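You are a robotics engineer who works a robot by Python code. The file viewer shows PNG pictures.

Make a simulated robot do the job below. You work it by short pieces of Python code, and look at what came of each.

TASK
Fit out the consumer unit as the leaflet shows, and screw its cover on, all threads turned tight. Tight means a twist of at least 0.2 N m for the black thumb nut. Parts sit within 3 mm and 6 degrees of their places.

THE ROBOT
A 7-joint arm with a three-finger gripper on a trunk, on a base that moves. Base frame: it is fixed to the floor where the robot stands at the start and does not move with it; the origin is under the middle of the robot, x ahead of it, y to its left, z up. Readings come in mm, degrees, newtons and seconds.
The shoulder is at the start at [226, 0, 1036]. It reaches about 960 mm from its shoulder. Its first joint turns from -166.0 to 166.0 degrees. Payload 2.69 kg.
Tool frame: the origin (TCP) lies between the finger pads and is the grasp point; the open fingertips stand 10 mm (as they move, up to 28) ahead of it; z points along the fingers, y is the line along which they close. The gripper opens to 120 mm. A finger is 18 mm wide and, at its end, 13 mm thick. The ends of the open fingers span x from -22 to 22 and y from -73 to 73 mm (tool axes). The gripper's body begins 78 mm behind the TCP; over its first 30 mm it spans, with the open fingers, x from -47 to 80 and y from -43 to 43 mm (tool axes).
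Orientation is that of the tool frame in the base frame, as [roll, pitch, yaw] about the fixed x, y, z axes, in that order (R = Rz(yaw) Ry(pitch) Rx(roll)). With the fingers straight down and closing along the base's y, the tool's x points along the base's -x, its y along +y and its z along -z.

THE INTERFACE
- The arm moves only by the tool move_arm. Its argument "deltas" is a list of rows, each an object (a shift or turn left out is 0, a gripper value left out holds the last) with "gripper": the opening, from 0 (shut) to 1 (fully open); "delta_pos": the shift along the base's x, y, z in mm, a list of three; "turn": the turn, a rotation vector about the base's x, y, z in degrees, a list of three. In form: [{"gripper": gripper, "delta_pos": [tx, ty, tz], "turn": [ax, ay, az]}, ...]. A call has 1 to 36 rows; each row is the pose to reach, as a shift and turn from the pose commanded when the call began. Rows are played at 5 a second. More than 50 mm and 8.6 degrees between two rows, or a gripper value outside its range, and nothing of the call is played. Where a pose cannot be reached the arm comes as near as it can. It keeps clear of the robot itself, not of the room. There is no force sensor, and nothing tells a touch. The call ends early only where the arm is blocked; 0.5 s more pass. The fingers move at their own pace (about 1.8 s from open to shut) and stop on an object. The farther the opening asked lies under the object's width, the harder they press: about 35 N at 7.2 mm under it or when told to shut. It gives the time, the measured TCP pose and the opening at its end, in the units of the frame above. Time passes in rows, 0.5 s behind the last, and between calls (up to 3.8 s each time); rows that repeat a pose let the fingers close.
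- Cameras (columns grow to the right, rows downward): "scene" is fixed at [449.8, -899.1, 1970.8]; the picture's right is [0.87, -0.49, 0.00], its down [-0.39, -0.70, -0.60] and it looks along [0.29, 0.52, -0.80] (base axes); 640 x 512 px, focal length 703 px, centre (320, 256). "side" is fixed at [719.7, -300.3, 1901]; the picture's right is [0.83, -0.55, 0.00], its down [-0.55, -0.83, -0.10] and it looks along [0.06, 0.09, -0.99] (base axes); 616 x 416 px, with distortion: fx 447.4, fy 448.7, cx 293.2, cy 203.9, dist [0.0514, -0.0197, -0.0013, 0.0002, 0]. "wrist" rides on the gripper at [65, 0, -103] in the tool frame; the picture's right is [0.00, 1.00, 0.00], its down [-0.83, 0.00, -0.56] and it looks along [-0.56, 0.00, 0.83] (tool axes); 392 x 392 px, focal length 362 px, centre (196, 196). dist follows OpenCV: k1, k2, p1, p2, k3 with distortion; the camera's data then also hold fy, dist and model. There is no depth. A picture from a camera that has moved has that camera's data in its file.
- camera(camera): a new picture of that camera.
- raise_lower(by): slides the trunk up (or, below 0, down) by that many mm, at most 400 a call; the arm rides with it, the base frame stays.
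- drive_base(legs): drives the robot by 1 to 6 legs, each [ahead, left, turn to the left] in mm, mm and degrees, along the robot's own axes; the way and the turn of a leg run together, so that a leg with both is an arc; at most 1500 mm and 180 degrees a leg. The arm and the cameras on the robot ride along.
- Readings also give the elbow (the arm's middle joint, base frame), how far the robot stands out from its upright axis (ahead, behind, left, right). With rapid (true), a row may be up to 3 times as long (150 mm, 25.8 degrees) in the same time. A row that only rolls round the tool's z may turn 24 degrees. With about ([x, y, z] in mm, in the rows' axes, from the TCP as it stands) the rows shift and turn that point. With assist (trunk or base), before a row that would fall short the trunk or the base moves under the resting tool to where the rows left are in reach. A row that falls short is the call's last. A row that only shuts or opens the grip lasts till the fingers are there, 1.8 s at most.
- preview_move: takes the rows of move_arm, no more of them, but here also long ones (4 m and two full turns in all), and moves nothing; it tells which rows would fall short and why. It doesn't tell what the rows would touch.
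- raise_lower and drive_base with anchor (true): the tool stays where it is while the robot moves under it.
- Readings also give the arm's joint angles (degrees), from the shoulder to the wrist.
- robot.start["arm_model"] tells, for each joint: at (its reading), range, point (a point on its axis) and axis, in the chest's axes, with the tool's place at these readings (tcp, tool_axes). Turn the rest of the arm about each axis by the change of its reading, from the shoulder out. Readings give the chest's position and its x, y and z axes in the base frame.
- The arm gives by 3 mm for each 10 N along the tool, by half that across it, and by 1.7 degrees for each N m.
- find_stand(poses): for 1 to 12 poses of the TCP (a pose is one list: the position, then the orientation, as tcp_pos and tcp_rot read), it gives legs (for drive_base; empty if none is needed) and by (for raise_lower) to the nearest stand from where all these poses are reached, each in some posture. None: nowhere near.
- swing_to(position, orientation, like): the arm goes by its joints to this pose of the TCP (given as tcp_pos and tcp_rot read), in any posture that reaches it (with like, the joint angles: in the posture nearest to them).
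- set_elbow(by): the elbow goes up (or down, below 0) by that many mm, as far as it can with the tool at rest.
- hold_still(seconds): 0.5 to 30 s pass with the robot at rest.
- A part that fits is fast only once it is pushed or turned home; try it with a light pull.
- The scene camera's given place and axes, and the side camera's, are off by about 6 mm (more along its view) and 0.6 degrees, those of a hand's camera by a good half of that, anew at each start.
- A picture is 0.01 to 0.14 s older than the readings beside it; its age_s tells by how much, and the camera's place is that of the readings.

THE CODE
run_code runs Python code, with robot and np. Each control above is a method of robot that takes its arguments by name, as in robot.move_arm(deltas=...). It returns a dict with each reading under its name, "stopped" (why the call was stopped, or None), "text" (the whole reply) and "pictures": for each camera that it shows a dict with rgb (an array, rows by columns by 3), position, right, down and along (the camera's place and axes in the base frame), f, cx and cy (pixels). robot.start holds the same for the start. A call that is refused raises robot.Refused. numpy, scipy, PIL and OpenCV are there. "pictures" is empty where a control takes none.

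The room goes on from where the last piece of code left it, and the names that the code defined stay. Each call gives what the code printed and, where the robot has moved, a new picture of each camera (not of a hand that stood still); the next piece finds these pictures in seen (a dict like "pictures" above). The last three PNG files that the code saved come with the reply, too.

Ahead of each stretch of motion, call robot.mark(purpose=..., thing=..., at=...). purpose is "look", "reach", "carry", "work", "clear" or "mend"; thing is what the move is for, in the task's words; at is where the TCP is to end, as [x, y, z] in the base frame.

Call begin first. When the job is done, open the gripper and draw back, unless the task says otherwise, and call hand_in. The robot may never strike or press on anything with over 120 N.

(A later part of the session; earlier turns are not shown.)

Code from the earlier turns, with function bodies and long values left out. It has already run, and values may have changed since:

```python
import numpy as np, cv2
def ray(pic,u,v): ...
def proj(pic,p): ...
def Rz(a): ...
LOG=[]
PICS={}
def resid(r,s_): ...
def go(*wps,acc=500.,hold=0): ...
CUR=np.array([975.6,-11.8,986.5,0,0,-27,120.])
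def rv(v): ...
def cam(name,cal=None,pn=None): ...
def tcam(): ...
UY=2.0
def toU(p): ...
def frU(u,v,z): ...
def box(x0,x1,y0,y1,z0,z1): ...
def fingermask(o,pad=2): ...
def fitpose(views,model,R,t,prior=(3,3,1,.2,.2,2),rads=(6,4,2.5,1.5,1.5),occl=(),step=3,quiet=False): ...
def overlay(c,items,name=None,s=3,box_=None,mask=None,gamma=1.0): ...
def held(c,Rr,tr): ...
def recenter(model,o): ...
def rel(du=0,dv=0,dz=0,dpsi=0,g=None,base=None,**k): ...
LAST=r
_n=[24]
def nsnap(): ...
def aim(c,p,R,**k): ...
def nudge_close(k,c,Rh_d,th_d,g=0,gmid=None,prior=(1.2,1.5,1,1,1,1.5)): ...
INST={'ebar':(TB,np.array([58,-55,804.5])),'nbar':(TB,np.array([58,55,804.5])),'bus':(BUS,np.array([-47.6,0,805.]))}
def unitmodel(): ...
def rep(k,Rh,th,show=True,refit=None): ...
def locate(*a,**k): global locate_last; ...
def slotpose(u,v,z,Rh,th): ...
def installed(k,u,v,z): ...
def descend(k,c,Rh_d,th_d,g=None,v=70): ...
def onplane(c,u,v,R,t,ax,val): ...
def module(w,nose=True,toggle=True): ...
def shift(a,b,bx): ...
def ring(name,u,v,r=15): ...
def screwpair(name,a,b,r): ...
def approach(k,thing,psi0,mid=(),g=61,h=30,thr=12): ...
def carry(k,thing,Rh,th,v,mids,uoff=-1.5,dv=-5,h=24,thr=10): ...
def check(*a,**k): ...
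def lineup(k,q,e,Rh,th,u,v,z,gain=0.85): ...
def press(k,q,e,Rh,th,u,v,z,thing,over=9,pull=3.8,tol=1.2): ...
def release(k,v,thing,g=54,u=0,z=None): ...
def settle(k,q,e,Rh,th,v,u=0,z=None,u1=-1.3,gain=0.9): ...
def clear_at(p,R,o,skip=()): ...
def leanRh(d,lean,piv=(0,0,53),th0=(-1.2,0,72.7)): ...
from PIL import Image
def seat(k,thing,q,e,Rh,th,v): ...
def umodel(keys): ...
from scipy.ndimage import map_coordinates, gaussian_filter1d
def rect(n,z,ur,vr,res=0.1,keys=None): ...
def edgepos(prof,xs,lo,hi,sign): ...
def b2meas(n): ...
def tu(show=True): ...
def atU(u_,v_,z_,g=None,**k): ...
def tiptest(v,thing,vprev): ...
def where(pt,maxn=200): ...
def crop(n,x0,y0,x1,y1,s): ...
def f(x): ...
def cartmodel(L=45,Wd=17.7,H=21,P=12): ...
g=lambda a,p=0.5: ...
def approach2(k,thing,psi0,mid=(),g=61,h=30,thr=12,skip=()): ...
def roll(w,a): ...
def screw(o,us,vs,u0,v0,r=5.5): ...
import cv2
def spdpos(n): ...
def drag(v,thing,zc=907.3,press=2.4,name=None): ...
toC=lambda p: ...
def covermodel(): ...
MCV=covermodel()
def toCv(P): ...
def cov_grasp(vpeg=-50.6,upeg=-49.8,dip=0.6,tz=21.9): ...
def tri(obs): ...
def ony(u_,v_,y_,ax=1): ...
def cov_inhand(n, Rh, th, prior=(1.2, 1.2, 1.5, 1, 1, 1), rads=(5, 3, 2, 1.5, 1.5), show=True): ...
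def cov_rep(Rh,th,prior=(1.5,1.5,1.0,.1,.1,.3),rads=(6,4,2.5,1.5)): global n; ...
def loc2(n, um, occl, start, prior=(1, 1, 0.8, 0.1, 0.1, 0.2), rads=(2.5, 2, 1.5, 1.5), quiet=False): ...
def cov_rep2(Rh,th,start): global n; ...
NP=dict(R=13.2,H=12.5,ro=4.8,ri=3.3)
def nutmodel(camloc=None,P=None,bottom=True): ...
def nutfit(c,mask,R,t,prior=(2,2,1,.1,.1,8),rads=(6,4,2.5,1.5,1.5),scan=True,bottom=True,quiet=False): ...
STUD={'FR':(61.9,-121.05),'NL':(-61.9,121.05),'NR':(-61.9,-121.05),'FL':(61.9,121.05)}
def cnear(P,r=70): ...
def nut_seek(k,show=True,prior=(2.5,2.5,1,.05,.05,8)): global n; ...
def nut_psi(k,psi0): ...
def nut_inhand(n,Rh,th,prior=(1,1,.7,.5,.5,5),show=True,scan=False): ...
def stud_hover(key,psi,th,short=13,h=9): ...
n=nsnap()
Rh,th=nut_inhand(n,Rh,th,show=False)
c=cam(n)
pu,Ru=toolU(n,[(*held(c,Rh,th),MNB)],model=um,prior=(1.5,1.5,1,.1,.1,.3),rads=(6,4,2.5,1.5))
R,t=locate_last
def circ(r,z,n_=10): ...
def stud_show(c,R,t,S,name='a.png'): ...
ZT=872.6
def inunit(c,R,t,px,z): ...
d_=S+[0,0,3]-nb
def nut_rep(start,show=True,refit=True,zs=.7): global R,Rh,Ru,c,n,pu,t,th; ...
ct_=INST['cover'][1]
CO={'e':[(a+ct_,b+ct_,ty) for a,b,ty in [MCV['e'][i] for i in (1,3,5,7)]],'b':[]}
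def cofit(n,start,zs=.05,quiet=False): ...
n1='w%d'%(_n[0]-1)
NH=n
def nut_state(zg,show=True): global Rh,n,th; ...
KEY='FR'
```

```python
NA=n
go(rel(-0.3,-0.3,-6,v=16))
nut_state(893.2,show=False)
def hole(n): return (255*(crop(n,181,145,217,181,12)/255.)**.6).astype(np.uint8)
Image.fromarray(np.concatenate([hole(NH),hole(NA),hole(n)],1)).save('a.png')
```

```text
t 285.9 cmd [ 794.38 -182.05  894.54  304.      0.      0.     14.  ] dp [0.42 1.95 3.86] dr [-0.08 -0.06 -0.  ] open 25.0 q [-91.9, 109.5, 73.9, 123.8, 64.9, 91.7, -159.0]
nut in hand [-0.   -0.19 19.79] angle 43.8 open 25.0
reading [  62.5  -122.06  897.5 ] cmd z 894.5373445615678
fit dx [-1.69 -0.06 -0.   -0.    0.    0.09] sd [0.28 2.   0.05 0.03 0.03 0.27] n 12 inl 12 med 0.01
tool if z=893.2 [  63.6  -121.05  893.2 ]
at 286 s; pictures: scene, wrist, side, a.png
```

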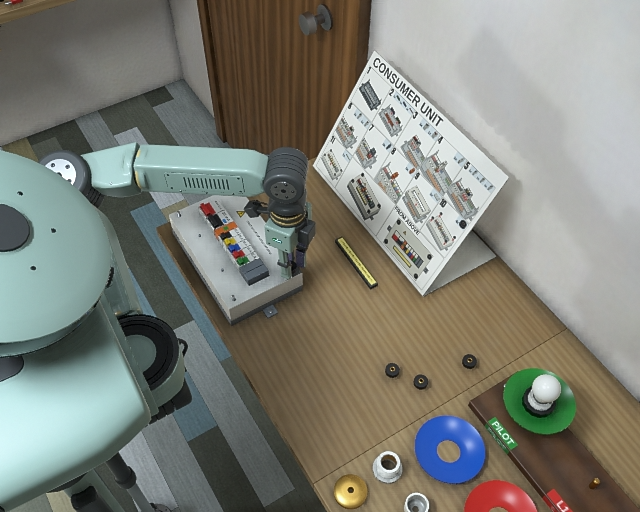

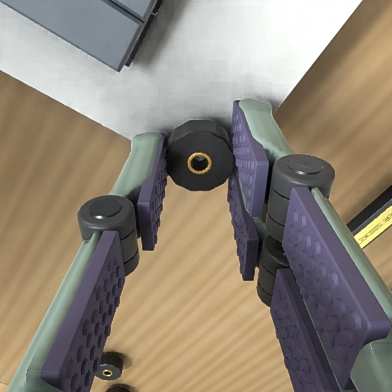

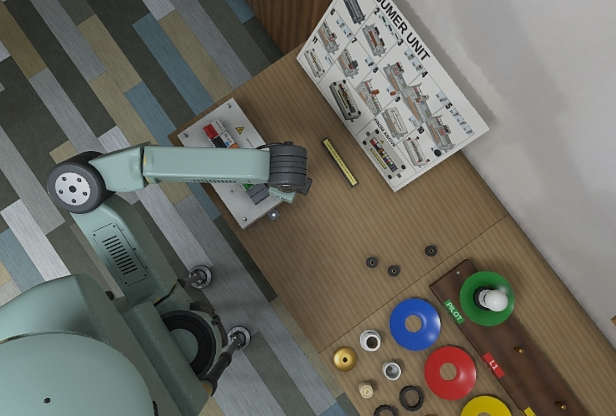

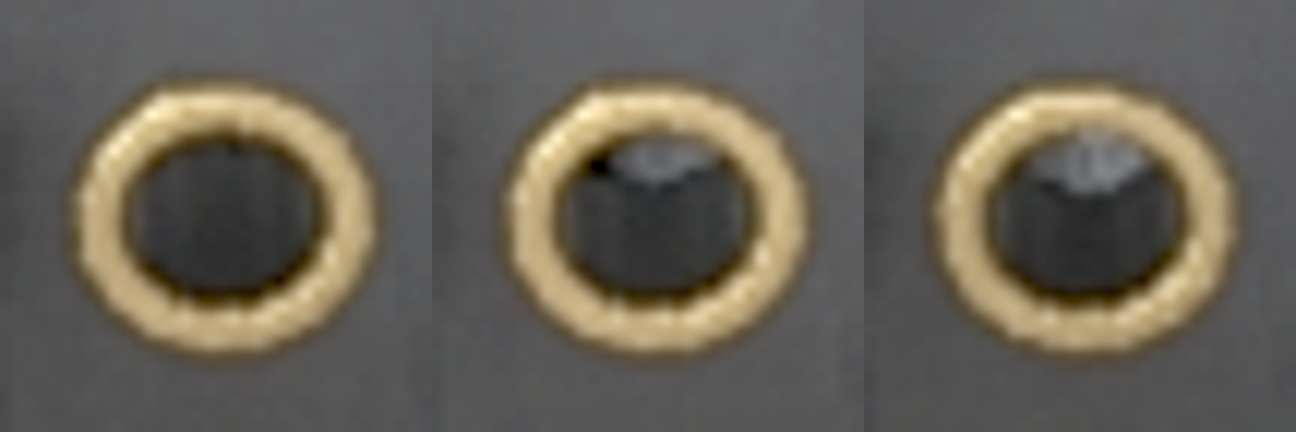

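```python
def spin(dpsi,pre=(),post=(),step=23.5,hold=0):
    """pure roll about the tool's axis, eased at both ends; pre/post: (dz,g) rows before/after"""
    global CUR,LAST
    a=abs(dpsi); k=max(1,int(np.ceil(a/step-1))); 
    w=np.r_[.5,np.ones(k),.5] if a>step else np.ones(1); w=w/w.sum()*dpsi
    rows=[]; z=0; g=CUR[6]; ps=0
    def add(): rows.append({'gripper':float(g/120),'delta_pos':[0.,0.,float(z)],'turn':[0.,0.,float(ps)]})
    for dz,g_ in pre: z+=dz; g=g if g_ is None else g_; add()
    for x in w: ps+=x; add()
    for i in range(hold): add()
    for dz,g_ in post: z+=dz; g=g if g_ is None else g_; add()
    r=robot.move_arm(deltas=rows); LAST=r
    CUR=CUR.copy(); CUR[2]+=z; CUR[3]+=dpsi; CUR[6]=g
    dp,dr=resid(r,CUR); LOG.append((CUR.copy(),dp,dr,r['opening'],r['joint angles']))
    print('t',r['time'],'cmd',CUR,'dp',dp,'dr',dr,'open',r['opening'],'q',r['joint angles'])
    if r['stopped']: print('STOPPED',r['text']); raise RuntimeError('stopped')
    return r
NB=n
robot.mark(purpose='work',thing='black thumb nut',at=[float(x) for x in frU(*STUD['FR'],892.5)])
r=spin(-322); print(r['text'])
n=nsnap(); Rh,th=nut_inhand(n,Rh,th,show=False,prior=(.5,.5,.7,.3,.3,8)); print('reading',toU(cam(n)['p']))
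Image.fromarray(np.concatenate([hole(NB),hole(n)],1)).save('a.png')
```

```text
t 289.3 cmd [ 794.38 -182.05  894.54  -18.      0.      0.     14.  ] dp [1.32 2.45 3.46] dr [ 0.1  -0.35  0.6 ] open 25.0 q [-88.9, 100.3, 70.0, 124.2, 70.3, 100.2, 158.5]
time: 289.3
tcp_pos: [795.7, -179.6, 898.0]
tcp_rot: [179.8, 0.3, 162.6]
opening: 25.0
joint angles: [-88.9, 100.3, 70.0, 124.2, 70.3, 100.2, 158.5]
elbow: [500.7, 12.0, 1056.3]
joints allow a turn about the tool's z of: [10.0, -70.0]
trunk travel left (down, up): [-554.0, 59.0]
robot x, y, heading: [233.1, -338.7, 0.2]
stands out: [612.0, 306.0, 424.0, 306.0]
chest position: [359.9, -337.0, 981.1]
chest axes: [[1.0, 0.0, 0.0003], [0.0, 1.0, 0.0], [-0.0003, 0.0, 1.0]]
nut in hand [-0.12 -0.15 19.81] angle 44.1 open 25.0
reading [  63.35 -121.69  897.24]
at 289 s; pictures: scene, wrist, side, a.png
```

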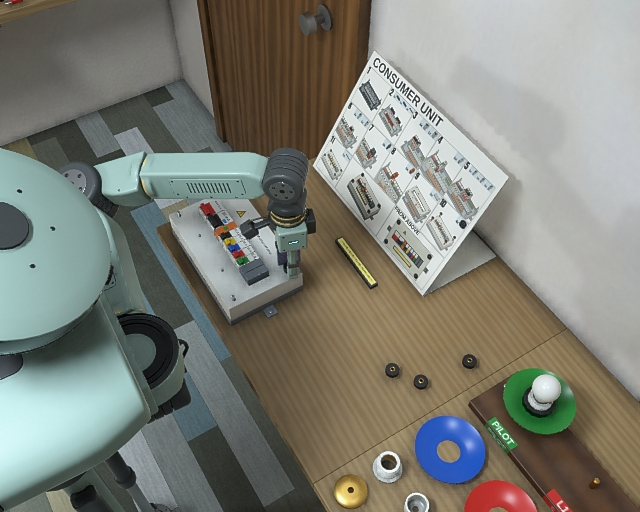

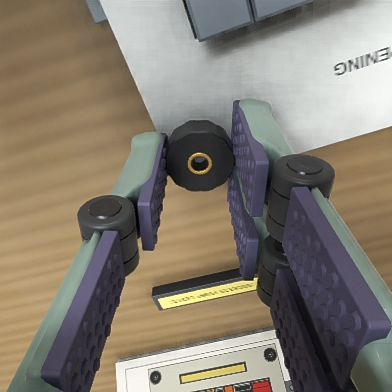

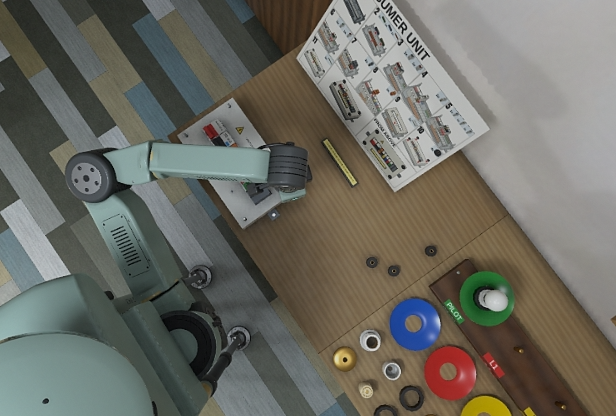

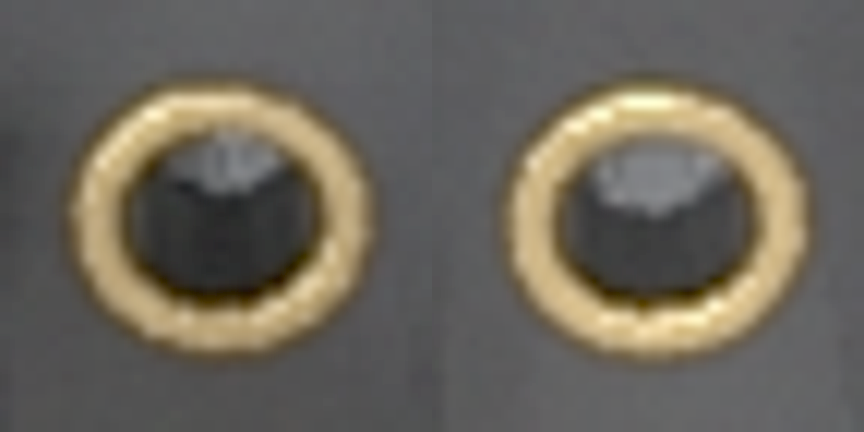

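```python
def tipdepth(n,th,r_tip=2.0,plot=False):
    im=PICS[n]['rgb'].astype(float).mean(2); ct=tcam()
    # profile down the middle of the hole
    zs=np.arange(-1,10,0.05); P=np.c_[np.full(len(zs),th[0]-r_tip),np.full(len(zs),th[1]),th[2]+zs]; px=proj(ct,P)
    pr=np.mean([map_coordinates(im,[px[:,1]-.5,px[:,0]-.5+o],order=1) for o in (-1,0,1)],0)
    g=gaussian_filter1d(pr,6,order=1); 
    return zs,pr,g,px
for k in (NA,NB,n):
    zs,pr,g,px=tipdepth(k,th); m=(zs>1.5)&(zs<9); j=np.argmax(np.where(m,g,-1e9)); print(k,'depth %.2f'%zs[j],px[j],np.round(pr[::10]))
print(proj(tcam(),[[th[0]-2,0,th[2]+d] for d in (0,2,4,6)]))
```

```text
w171 depth 6.75 [199.44 159.99] [15. 14. 18. 18. 17. 17. 17. 17. 17. 17. 17. 17. 17. 17. 19. 28. 49. 56. 57. 54. 51. 45.]
w172 depth 5.95 [199.46 160.94] [12. 11. 14. 14. 14. 14. 14. 14. 15. 14. 13. 13. 15. 18. 41. 58. 67. 68. 67. 66. 66. 69.]
w173 depth 4.60 [199.49 162.58] [23. 23. 26. 26. 26. 25. 25. 24. 25. 25. 31. 51. 70. 89. 87. 85. 85. 85. 86. 78. 72. 75.]
[[200.01 168.34]
 [199.95 165.8 ]
 [199.9  163.31]
 [199.85 160.88]]
at 289 s; pictures: none, as the robot has not moved
```

```python
def ease(d,step=23.8):
    k=max(0,int(np.ceil(abs(d)/step-1))); w=np.r_[.5,np.ones(k),.5]; return w/w.sum()*d
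def stroke(back=330,fwd=330,gopen=34,gshut=14,dz=0,dxy=(0,0)):
    global CUR,LAST
    rows=[]; z=0; ps=0; xy=[0.,0.]
    def add(g): rows.append({'gripper':float(g/120),'delta_pos':[float(xy[0]),float(xy[1]),float(z)],'turn':[0.,0.,float(ps)]})
    if back:
        add(gopen)
        if dz or any(dxy): z+=dz; xy=list(dxy); add(gopen)
        for x in ease(back): ps+=x; add(gopen)
        add(gshut)
    for x in ease(-fwd): ps+=x; add(gshut)
    r=robot.move_arm(deltas=rows); LAST=r
    CUR=CUR.copy(); CUR[:2]+=xy; CUR[2]+=z; CUR[3]+=back-fwd; CUR[6]=gshut
    dp,dr=resid(r,CUR); LOG.append((CUR.copy(),dp,dr,r['opening'],r['joint angles']))
    print('t',r['time'],'cmd',CUR,'dp',dp,'dr',dr,'open',r['opening'],'q',r['joint angles'])
    if r['stopped']: print('STOPPED',r['text']); raise RuntimeError('stopped')
def nut_look(zguess=None,scan=False):
    global n,Rh,th
    n=nsnap(); t0=th.copy()
    if zguess is not None: t0[2]=zguess
    Rh,th=nut_inhand(n,Rh,t0,show=True,prior=(1,1,1.5,.3,.3,8),scan=scan); print('reading',toU(cam(n)['p']))
    zs,pr,g,px=tipdepth(n,th); m=(zs>-0.8)&(zs<9); j=np.argmax(np.where(m,g,-1e9)); print('tip depth %.2f'%zs[j],np.round(pr[::10]))
stroke(); nut_look(17.5)
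```

```text
t 297.3 cmd [ 794.38 -182.05  894.54  -18.      0.      0.     14.  ] dp [-0.18  1.95 -1.84] dr [0.25 0.13 0.5 ] open 24.8 q [-88.1, 98.1, 68.9, 124.3, 71.2, 102.6, 157.7]
nut in hand [-0.85 -0.57 17.2 ] angle 49.2 open 24.8
reading [  62.14 -121.18  892.84]
tip depth 7.45 [ 21.  21.  21.  19.  24.  35.  61.  74.  76.  72.  70.  71.  74.  74.  66.  70.  81. 108. 132. 151. 171. 184.]
at 297 s; pictures: scene, wrist, side, a.png
```

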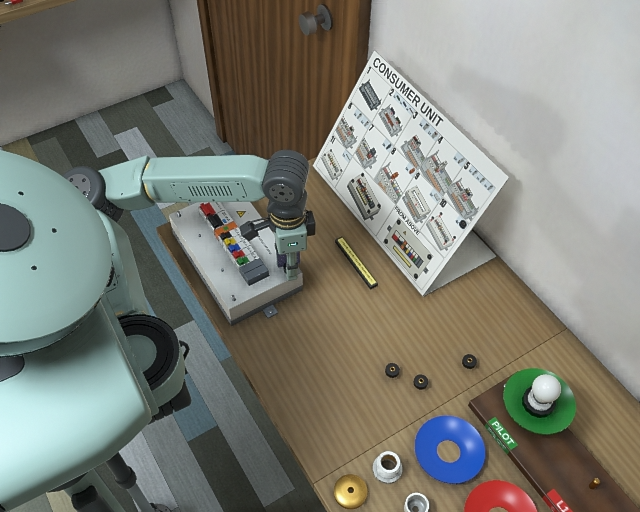

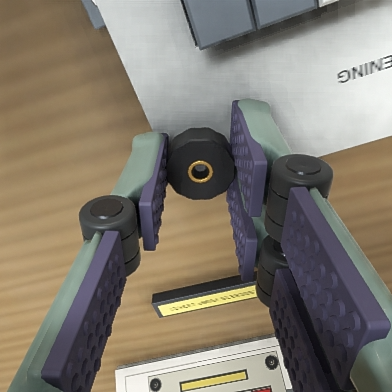

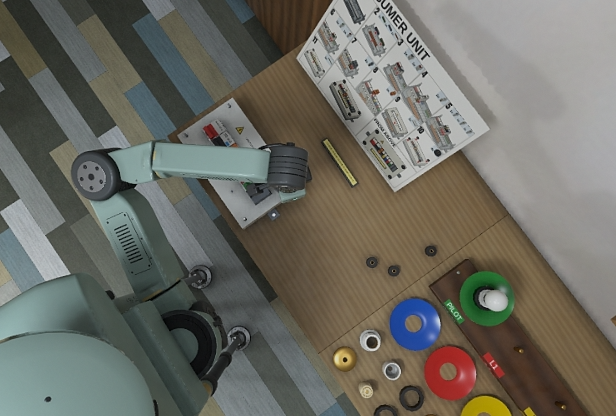

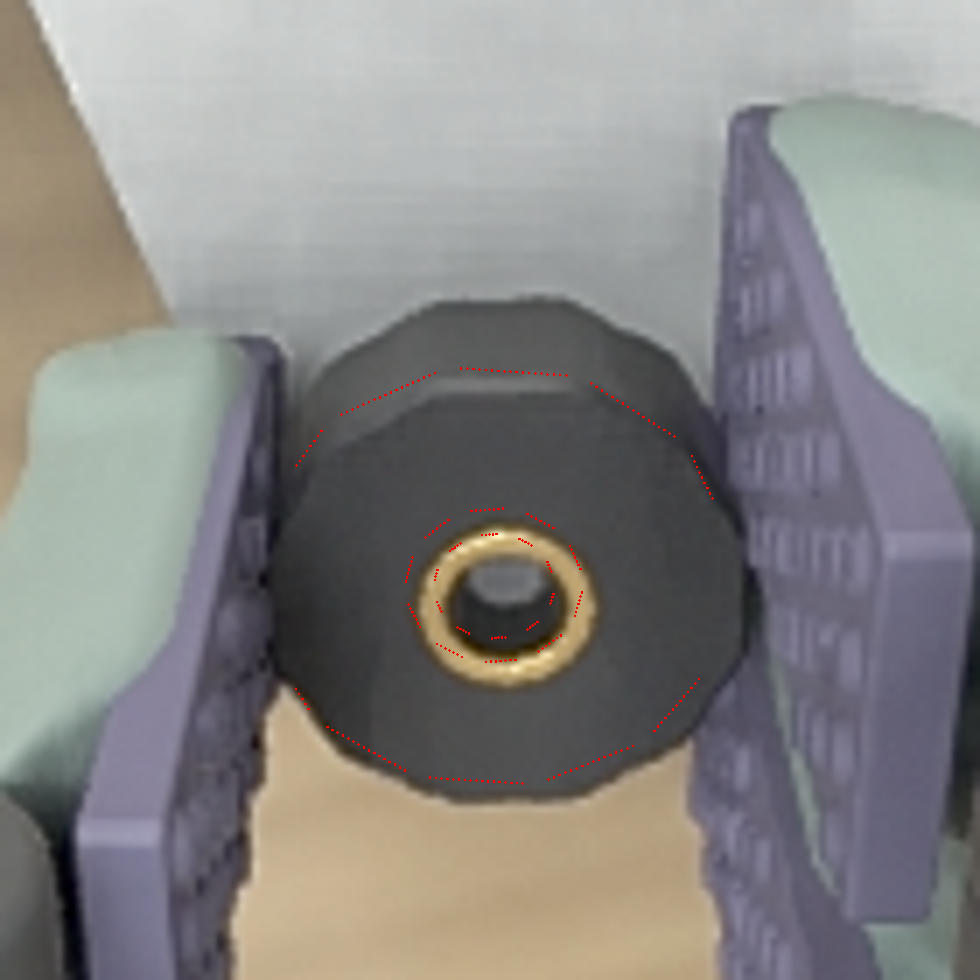

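```python
def ringpx(n,box_=(175,135,225,200)):
    a=PICS[n]['rgb'][box_[1]:box_[3],box_[0]:box_[2]].astype(float); w=((a[...,0]-a[...,2])>45)&(a[...,0]>110)
    nl,lab=cv2.connectedComponents(w.astype(np.uint8)); j=1+np.argmax([(lab==i).sum() for i in range(1,nl)])
    yy,xx=np.nonzero(lab==j); (x_,y_),r_=cv2.minEnclosingCircle(np.c_[xx,yy].astype(np.float32))
    return x_+.5+box_[0],y_+.5+box_[1],r_
def nut_look(zguess=None,scan=True,new=True,show=True):
    global n,Rh,th
    if new: n=nsnap()
    u_,v_,r_=ringpx(n); ct=tcam(); o,d=ray(ct,u_,v_)
    t0=o+d*(0-o[0])/d[0] if zguess is None else o+d*(zguess-o[2])/d[2]
    Rh,th=nut_inhand(n,Rh,t0,show=show,prior=(1,1,1.5,.3,.3,8),scan=scan); print('reading',toU(cam(n)['p']))
    zs,pr,g,px=tipdepth(n,th); m=(zs>-0.8)&(zs<7); j=np.argmax(np.where(m,g,-1e9)); print('tip depth %.2f'%zs[j],np.round(pr[::10]))
    return zs[j]
nut_look(14.5,new=False)
```

```text
nut in hand [-1.3   0.07 15.58] angle 43.5 open 24.8
reading [  62.14 -121.18  892.84]
tip depth 4.15 [21. 20. 22. 22. 22. 22. 21. 20. 20. 30. 47. 73. 79. 77. 73. 72. 73. 75. 74. 67. 69. 79.]
at 297 s; pictures: a.png
```

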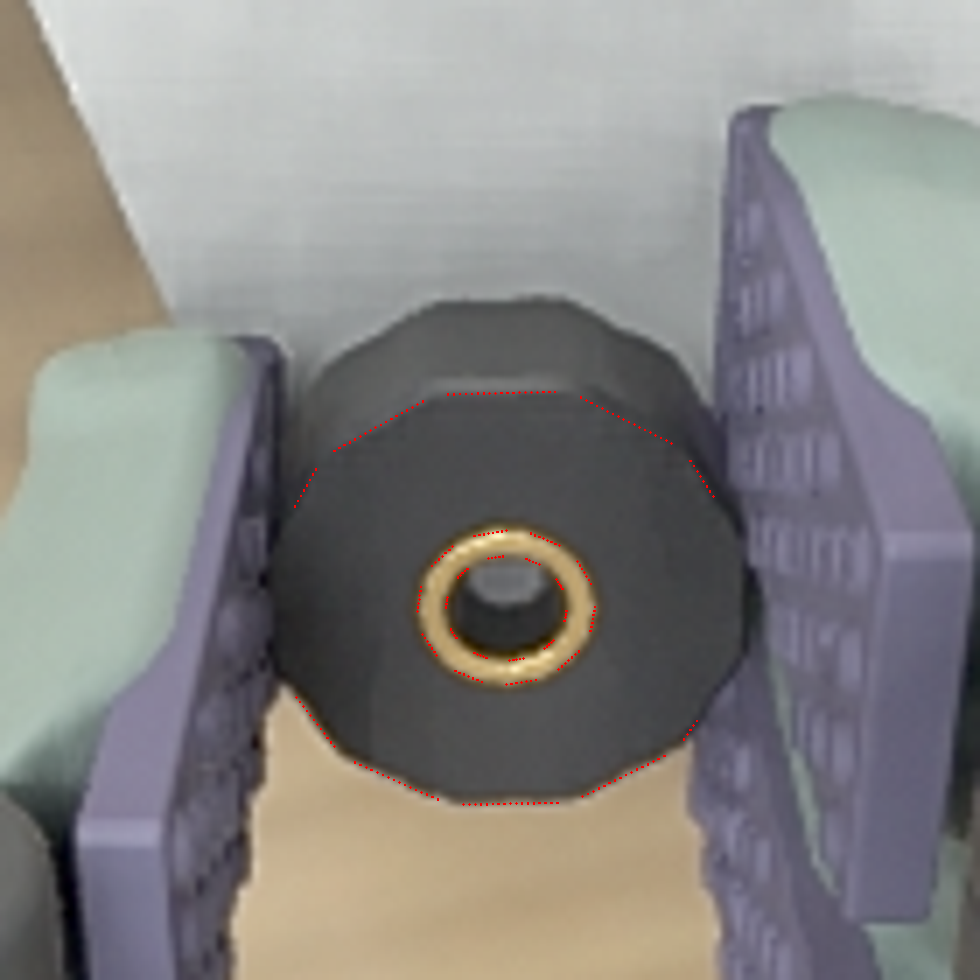

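```python
from scipy.optimize import least_squares
def relpose(na,nb,za,start,regions=None):
    """tool pose of picture nb given picture na's pose in the unit (cover edges, z fixed), by dense alignment on the cover, nose tops and table"""
    ca,Ra,ta,pua,Rua=cofit(na,(*start,za),quiet=True)
    ct=tcam(); A=gaussian_filter(PICS[na]['rgb'].astype(float).mean(2),.8); B=gaussian_filter(PICS[nb]['rgb'].astype(float).mean(2),.8)
    gm=np.hypot(*np.gradient(A)); m=~cv2.dilate((fingermask(PICS[na]['open'],4)|fingermask(PICS[nb]['open'],4)).astype(np.uint8),np.ones((3,3)))  .astype(bool)
    yy,xx=np.mgrid[:392,:392]; m&=np.hypot(xx-199,yy-160)>50; m&=(xx>12)&(xx<380)&(yy>12)&(yy<380)&(gm>3)
    P=[];I=[]
    for x_,y_ in zip(xx[m],yy[m]):
        o,d=ray(ct,x_+.5,y_+.5); o=pua+Rua@o; d=Rua@d
        p=o+d*(877.4-o[2])/d[2]
        if not(abs(p[0])<23.3 and abs(p[1])<108.3):
            if abs(p[0])<30 and abs(p[1])<115: continue
            p=o+d*(860.6-o[2])/d[2]
            if abs(p[0])>81 or abs(p[1]+.8)>136:
                p=o+d*(809-o[2])/d[2]
                if not np.all(np.abs((frU(*p)-[940,-186,809])[:2])<[14,72]): continue
        P.append(p); I.append(A[y_,x_])
    P=np.array(P); I=np.array(I); cb=cam(nb); x0=np.r_[toU(cb['p'])-toU(ca['p']),0,0,0,1,0]
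    def f(x):
        Rb=rv(x[3:6])@Rua; px=proj(ct,(P-pua-x[:3])@Rb)
        return np.r_[x[6]*map_coordinates(B,[px[:,1]-.5,px[:,0]-.5],order=1,mode='nearest')+x[7]-I,x[3:6]*20]
    s=least_squares(f,x0,loss='soft_l1',f_scale=4,x_scale=[1,1,1,.2,.2,.2,.05,5],diff_step=None)
    print('n',len(P),'rel',s.x,'rms',np.sqrt(np.median(s.fun**2)))
    return (pua,Rua),(pua+s.x[:3],rv(s.x[3:6])@Rua)
from scipy.ndimage import gaussian_filter
(pa,Ra),(pb,Rb)=relpose('w173','w174',897.0,STUD['FR'])
tha=np.array([-0.12,-0.15,19.81])
Na=pa+Ra@tha; print('nut top a',Na)
ct=tcam(); o=pb+Rb@ct['position']; d=Rb@(th-ct['position']); s_=np.dot((Na-o)[:2],d[:2])/np.dot(d[:2],d[:2]); print('nut top b on the same axis',o+d*s_,'by size',pb+Rb@th)
Image.fromarray(np.concatenate([(255*(crop(k,176,140,224,188,12)/255.)**.6).astype(np.uint8) for k in ('w173','w174')],1)).save('a.png')
```

```text
n 4316 rel [-1.35  0.28 -4.44  0.03  0.34 -0.03  1.07  3.81] rms 3.971229133595088
nut top a [  61.94 -121.13  877.19]
nut top b on the same axis [  61.94 -121.13  876.45] by size [  61.65 -121.04  876.98]
at 297 s; pictures: a.png
```

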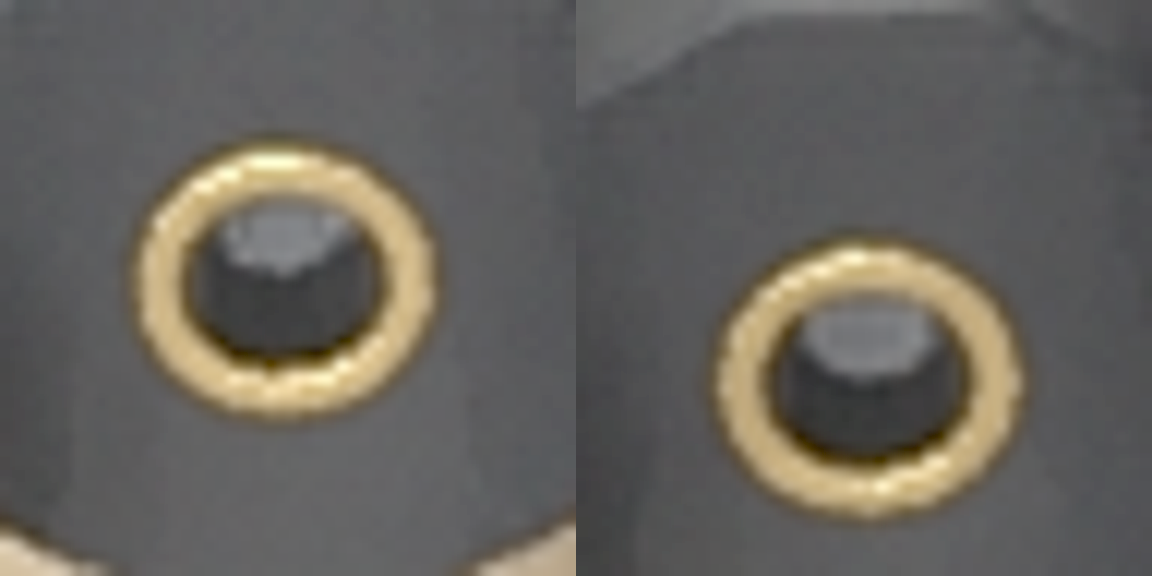

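```python
stroke(); nut_look(16)
```

```text
t 305.3 cmd [ 794.38 -182.05  894.54  -18.      0.      0.     14.  ] dp [-0.48  1.95 -2.34] dr [0.19 0.25 0.3 ] open 24.8 q [-88.2, 98.3, 69.2, 124.3, 71.1, 102.4, 158.0]
nut in hand [-1.65  0.04 15.98] angle 44.0 open 24.8
reading [  62.29 -121.46  891.79]
tip depth 2.90 [ 14.  21.  23.  23.  23.  20.  22.  32.  71.  99. 100.  96.  93.  95.  96.  96.  90.  90.  92.  85.  84.  94.]
at 305 s; pictures: scene, wrist, side, a.png
```

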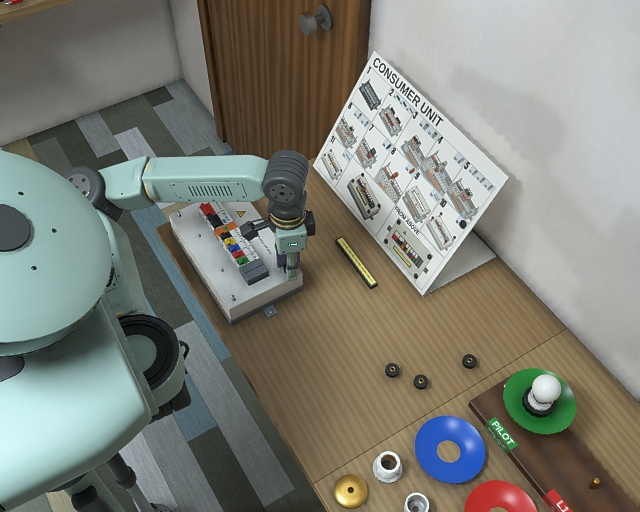

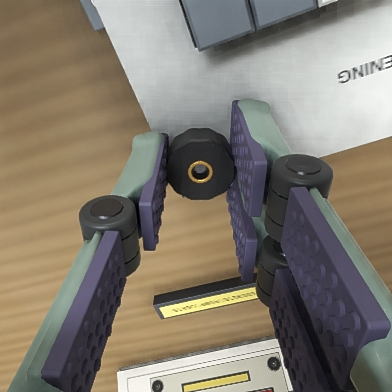

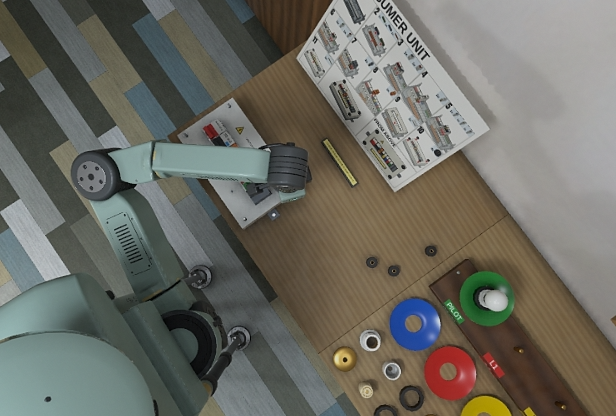

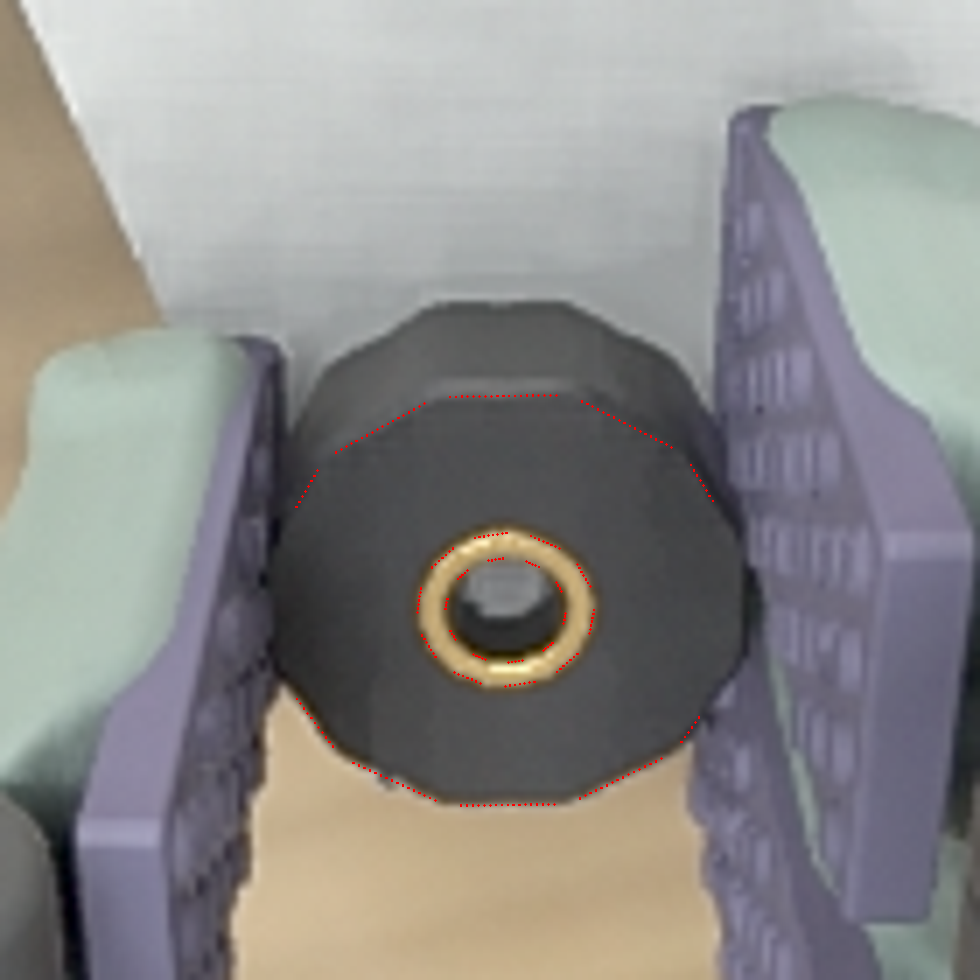

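```python
stroke(dz=1.5,dxy=(0.7,-0.8)); nut_look(18)
```

```text
t 313.6 cmd [ 795.08 -182.85  896.04  -18.      0.      0.     14.  ] dp [ 0.32  1.95 -3.14] dr [ 0.25 -0.19  0.2 ] open 25.0 q [-88.4, 98.4, 69.6, 124.6, 71.4, 101.6, 158.2]
nut in hand [-12.67  -0.02  17.51] angle 43.8 open 25.0
reading [  63.2  -121.99  892.43]
tip depth 2.45 [130. 130. 128. 127. 126. 126. 125. 126. 128. 116.  93.  54.  50.  50.  51.  52.  52.  51.  51.  50.  51.  51.]
at 314 s; pictures: scene, wrist, side, a.png
```

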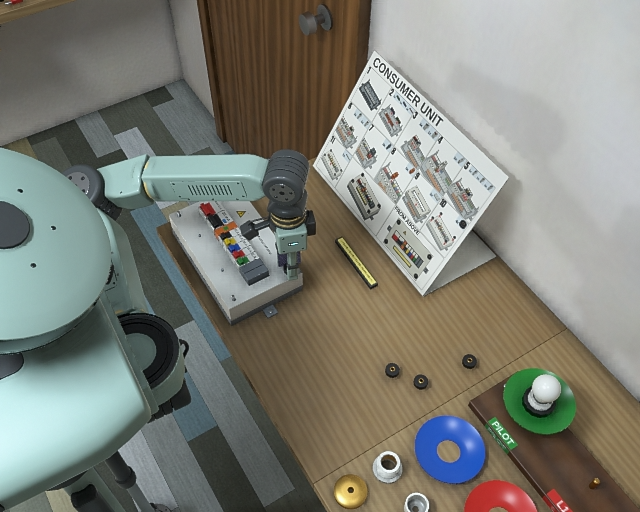

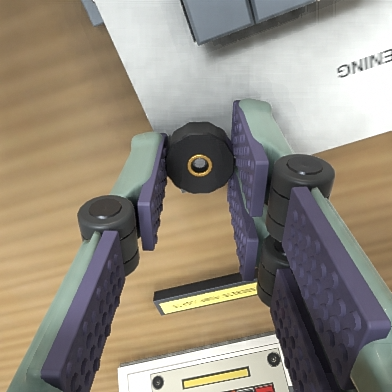

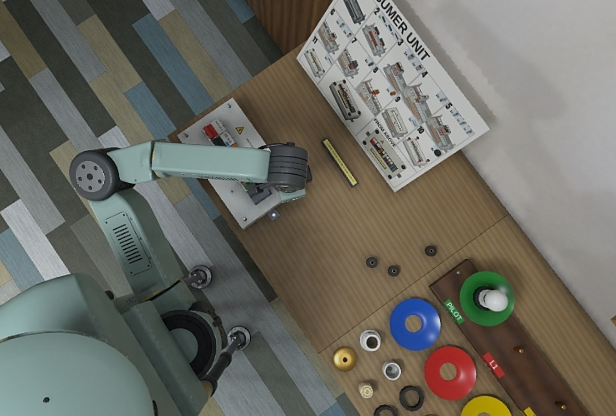

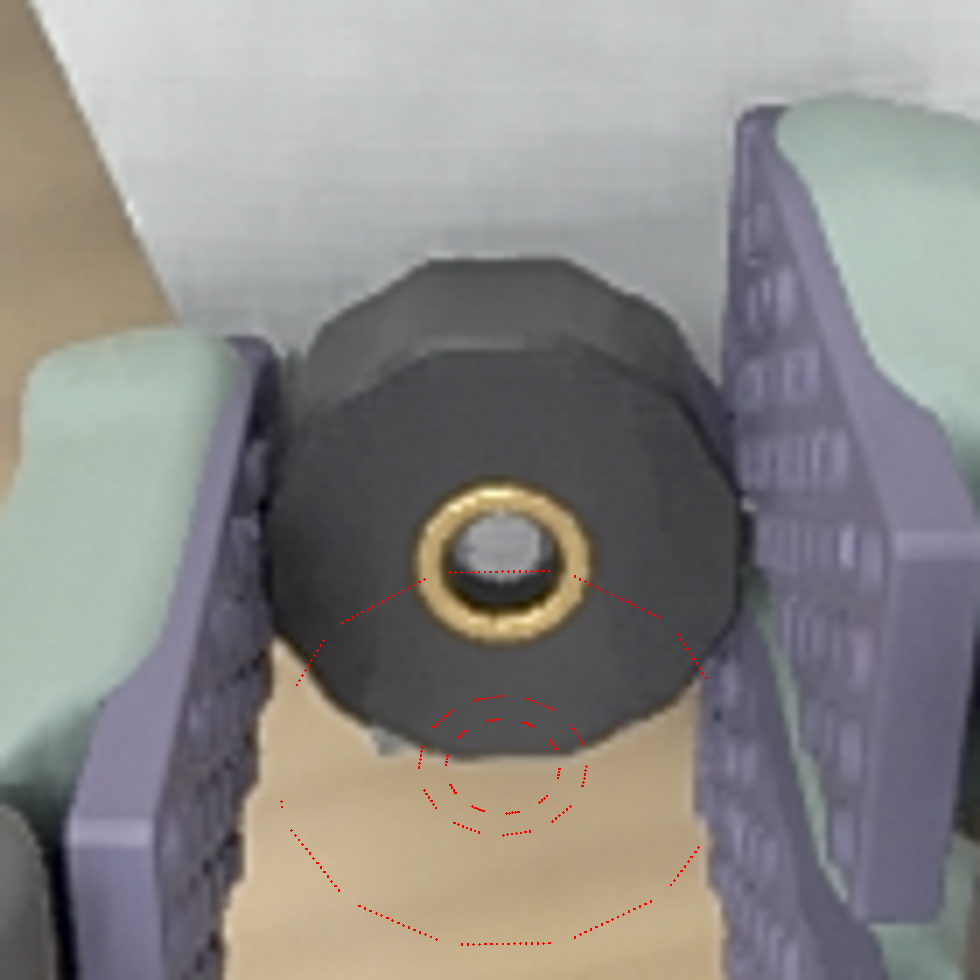

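```python
def ringpx(n,box_=(170,130,230,200)):
    a=PICS[n]['rgb'][box_[1]:box_[3],box_[0]:box_[2]].astype(float); w=np.clip(a[...,0]-a[...,2],0,90)/90
    yy,xx=np.mgrid[-18:19,-18:19]; rr=np.hypot(xx,yy/0.9); K=((rr>8.8)&(rr<12))*1.; K/=K.sum(); K2=((rr<6.5)|((rr>14.5)&(rr<18)))*1.; K-=K2/K2.sum()
    s_=cv2.filter2D(w,-1,K); j=np.unravel_index(np.argmax(s_),s_.shape)
    return j[1]+.5+box_[0],j[0]+.5+box_[1],s_.max()
print(ringpx(n)); nut_look(18,new=False)
```

```text
(np.float64(199.5), np.float64(165.5), np.float64(0.8747481111703471))
nut in hand [-0.18 -0.12 18.35] angle 42.6 open 25.0
reading [  63.2  -121.99  892.43]
tip depth 1.95 [ 22.  20.  23.  21.  24.  31.  69.  98. 118. 119. 117. 114. 117. 122. 124. 124. 123. 126. 127. 121. 116. 112.]
at 314 s; pictures: a.png
```

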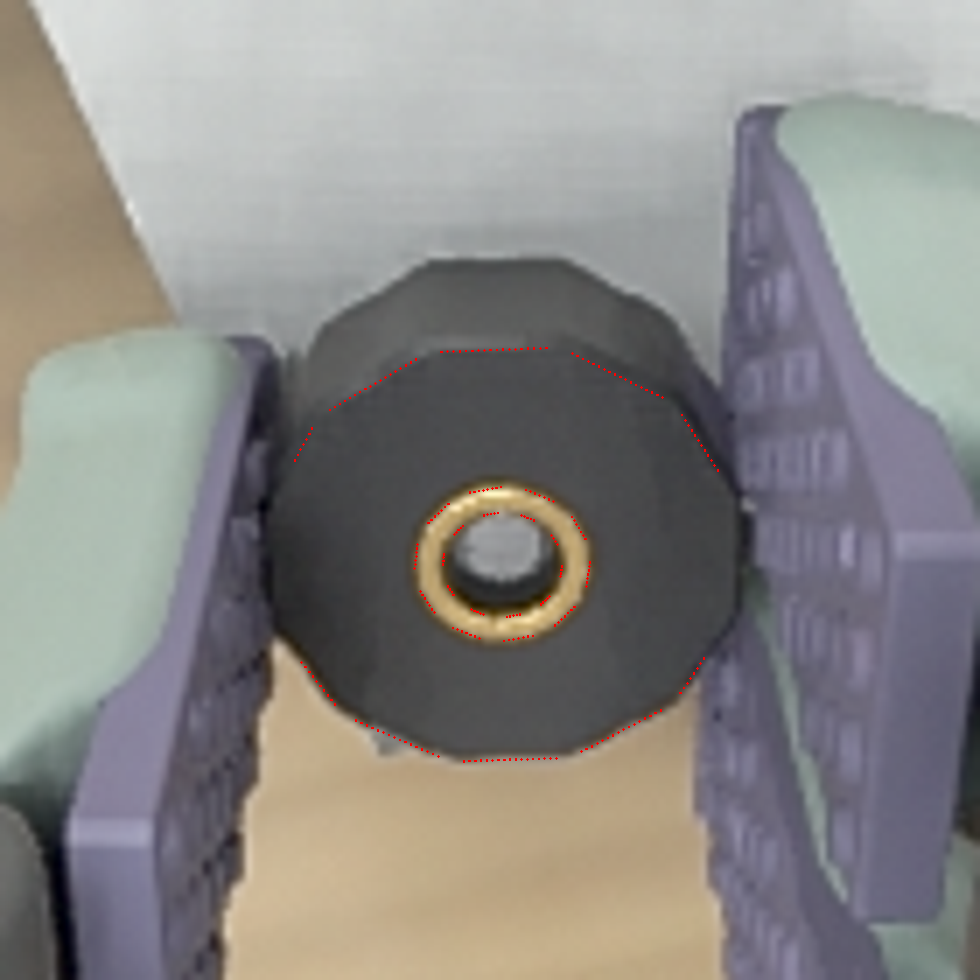

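```python
stroke(); nut_look(19)
```

```text
t 321.6 cmd [ 795.08 -182.85  896.04  -18.      0.      0.     14.  ] dp [-2.98  3.25 -0.44] dr [0.03 0.1  1.  ] open 25.0 q [-89.1, 100.4, 70.3, 124.5, 70.1, 100.1, 158.1]
nut in hand [-1.95  0.19 19.9 ] angle 39.4 open 25.0
reading [  60.99 -121.47  895.2 ]
tip depth 1.70 [ 20.  16.  21.  21.  41.  74. 120. 138. 131. 132. 131. 128. 127. 127. 129. 130. 127. 132. 137. 134. 113.  67.]
at 322 s; pictures: scene, wrist, side, a.png
```

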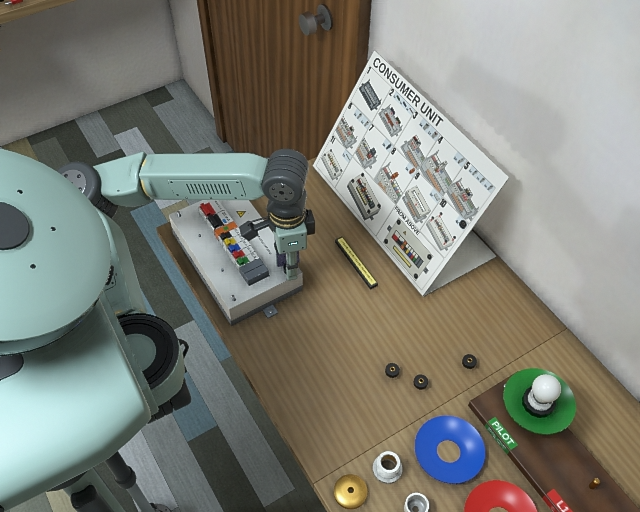

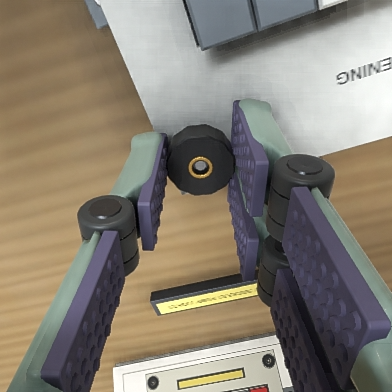

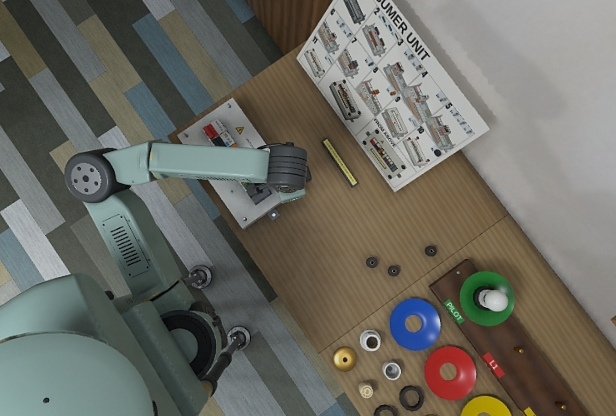

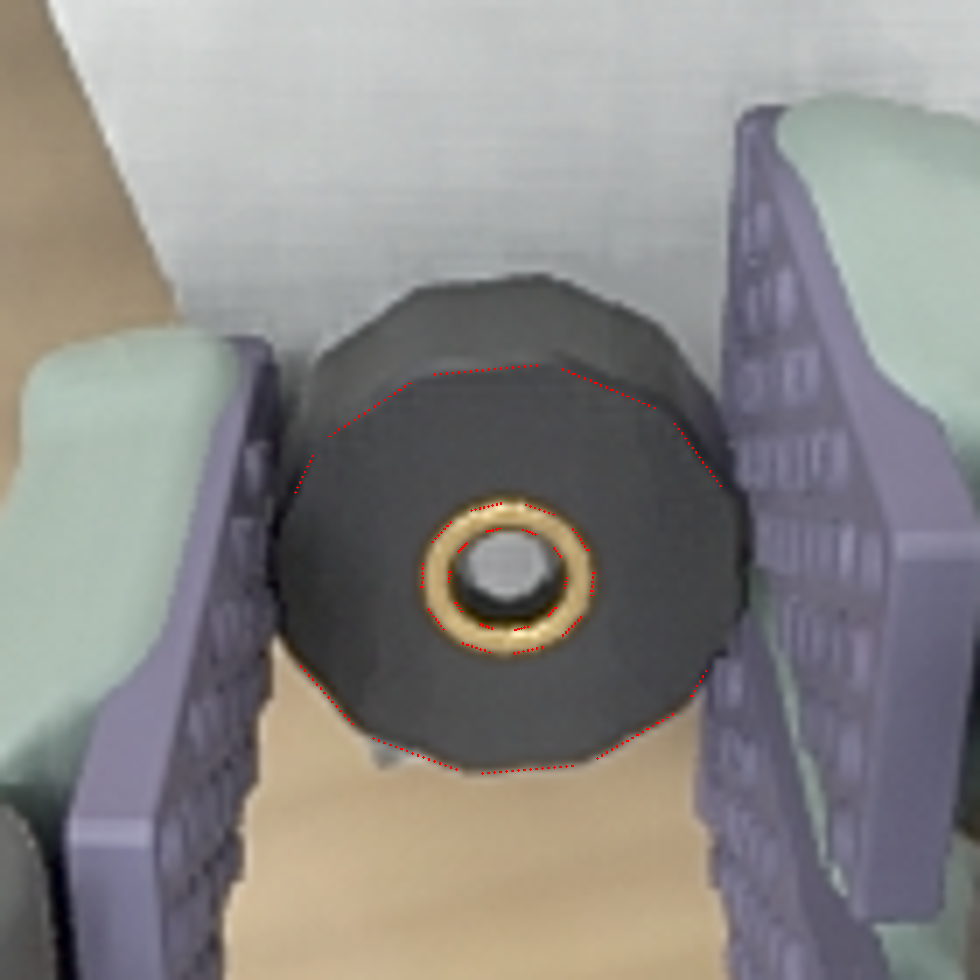

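```python
def nut_angle():
    c=cam(n); Rw=c['R']@Rh; return np.degrees(np.arctan2(Rw[1,0],Rw[0,0]))%30
a0=nut_angle(); NT0=n
spin(-10); nut_look(19.5,scan=True); print('nut angle in the world before/after',a0,nut_angle())
Image.fromarray(np.concatenate([(255*(crop(k,150,110,250,210,6)/255.)**.6).astype(np.uint8) for k in (NT0,n)],1)).save('b.png')
```

```text
t 322.1 cmd [ 795.08 -182.85  896.04  -28.      0.      0.     14.  ] dp [-2.68  3.15 -0.54] dr [0.27 0.31 0.6 ] open 25.0 q [-88.7, 100.0, 69.7, 124.1, 70.1, 101.1, 168.3]
nut in hand [-1.58  0.15 19.67] angle 31.6 open 25.0
reading [  61.58 -121.86  894.58]
tip depth 1.50 [ 17.  20.  20.  23.  31.  73. 110. 137. 140. 137. 132. 131. 133. 132. 131. 128. 130. 134. 132. 125. 110.  91.]
nut angle in the world before/after 3.8111502037219083 1.1352217886830118
at 322 s; pictures: scene, wrist, side, a.png, b.png
```

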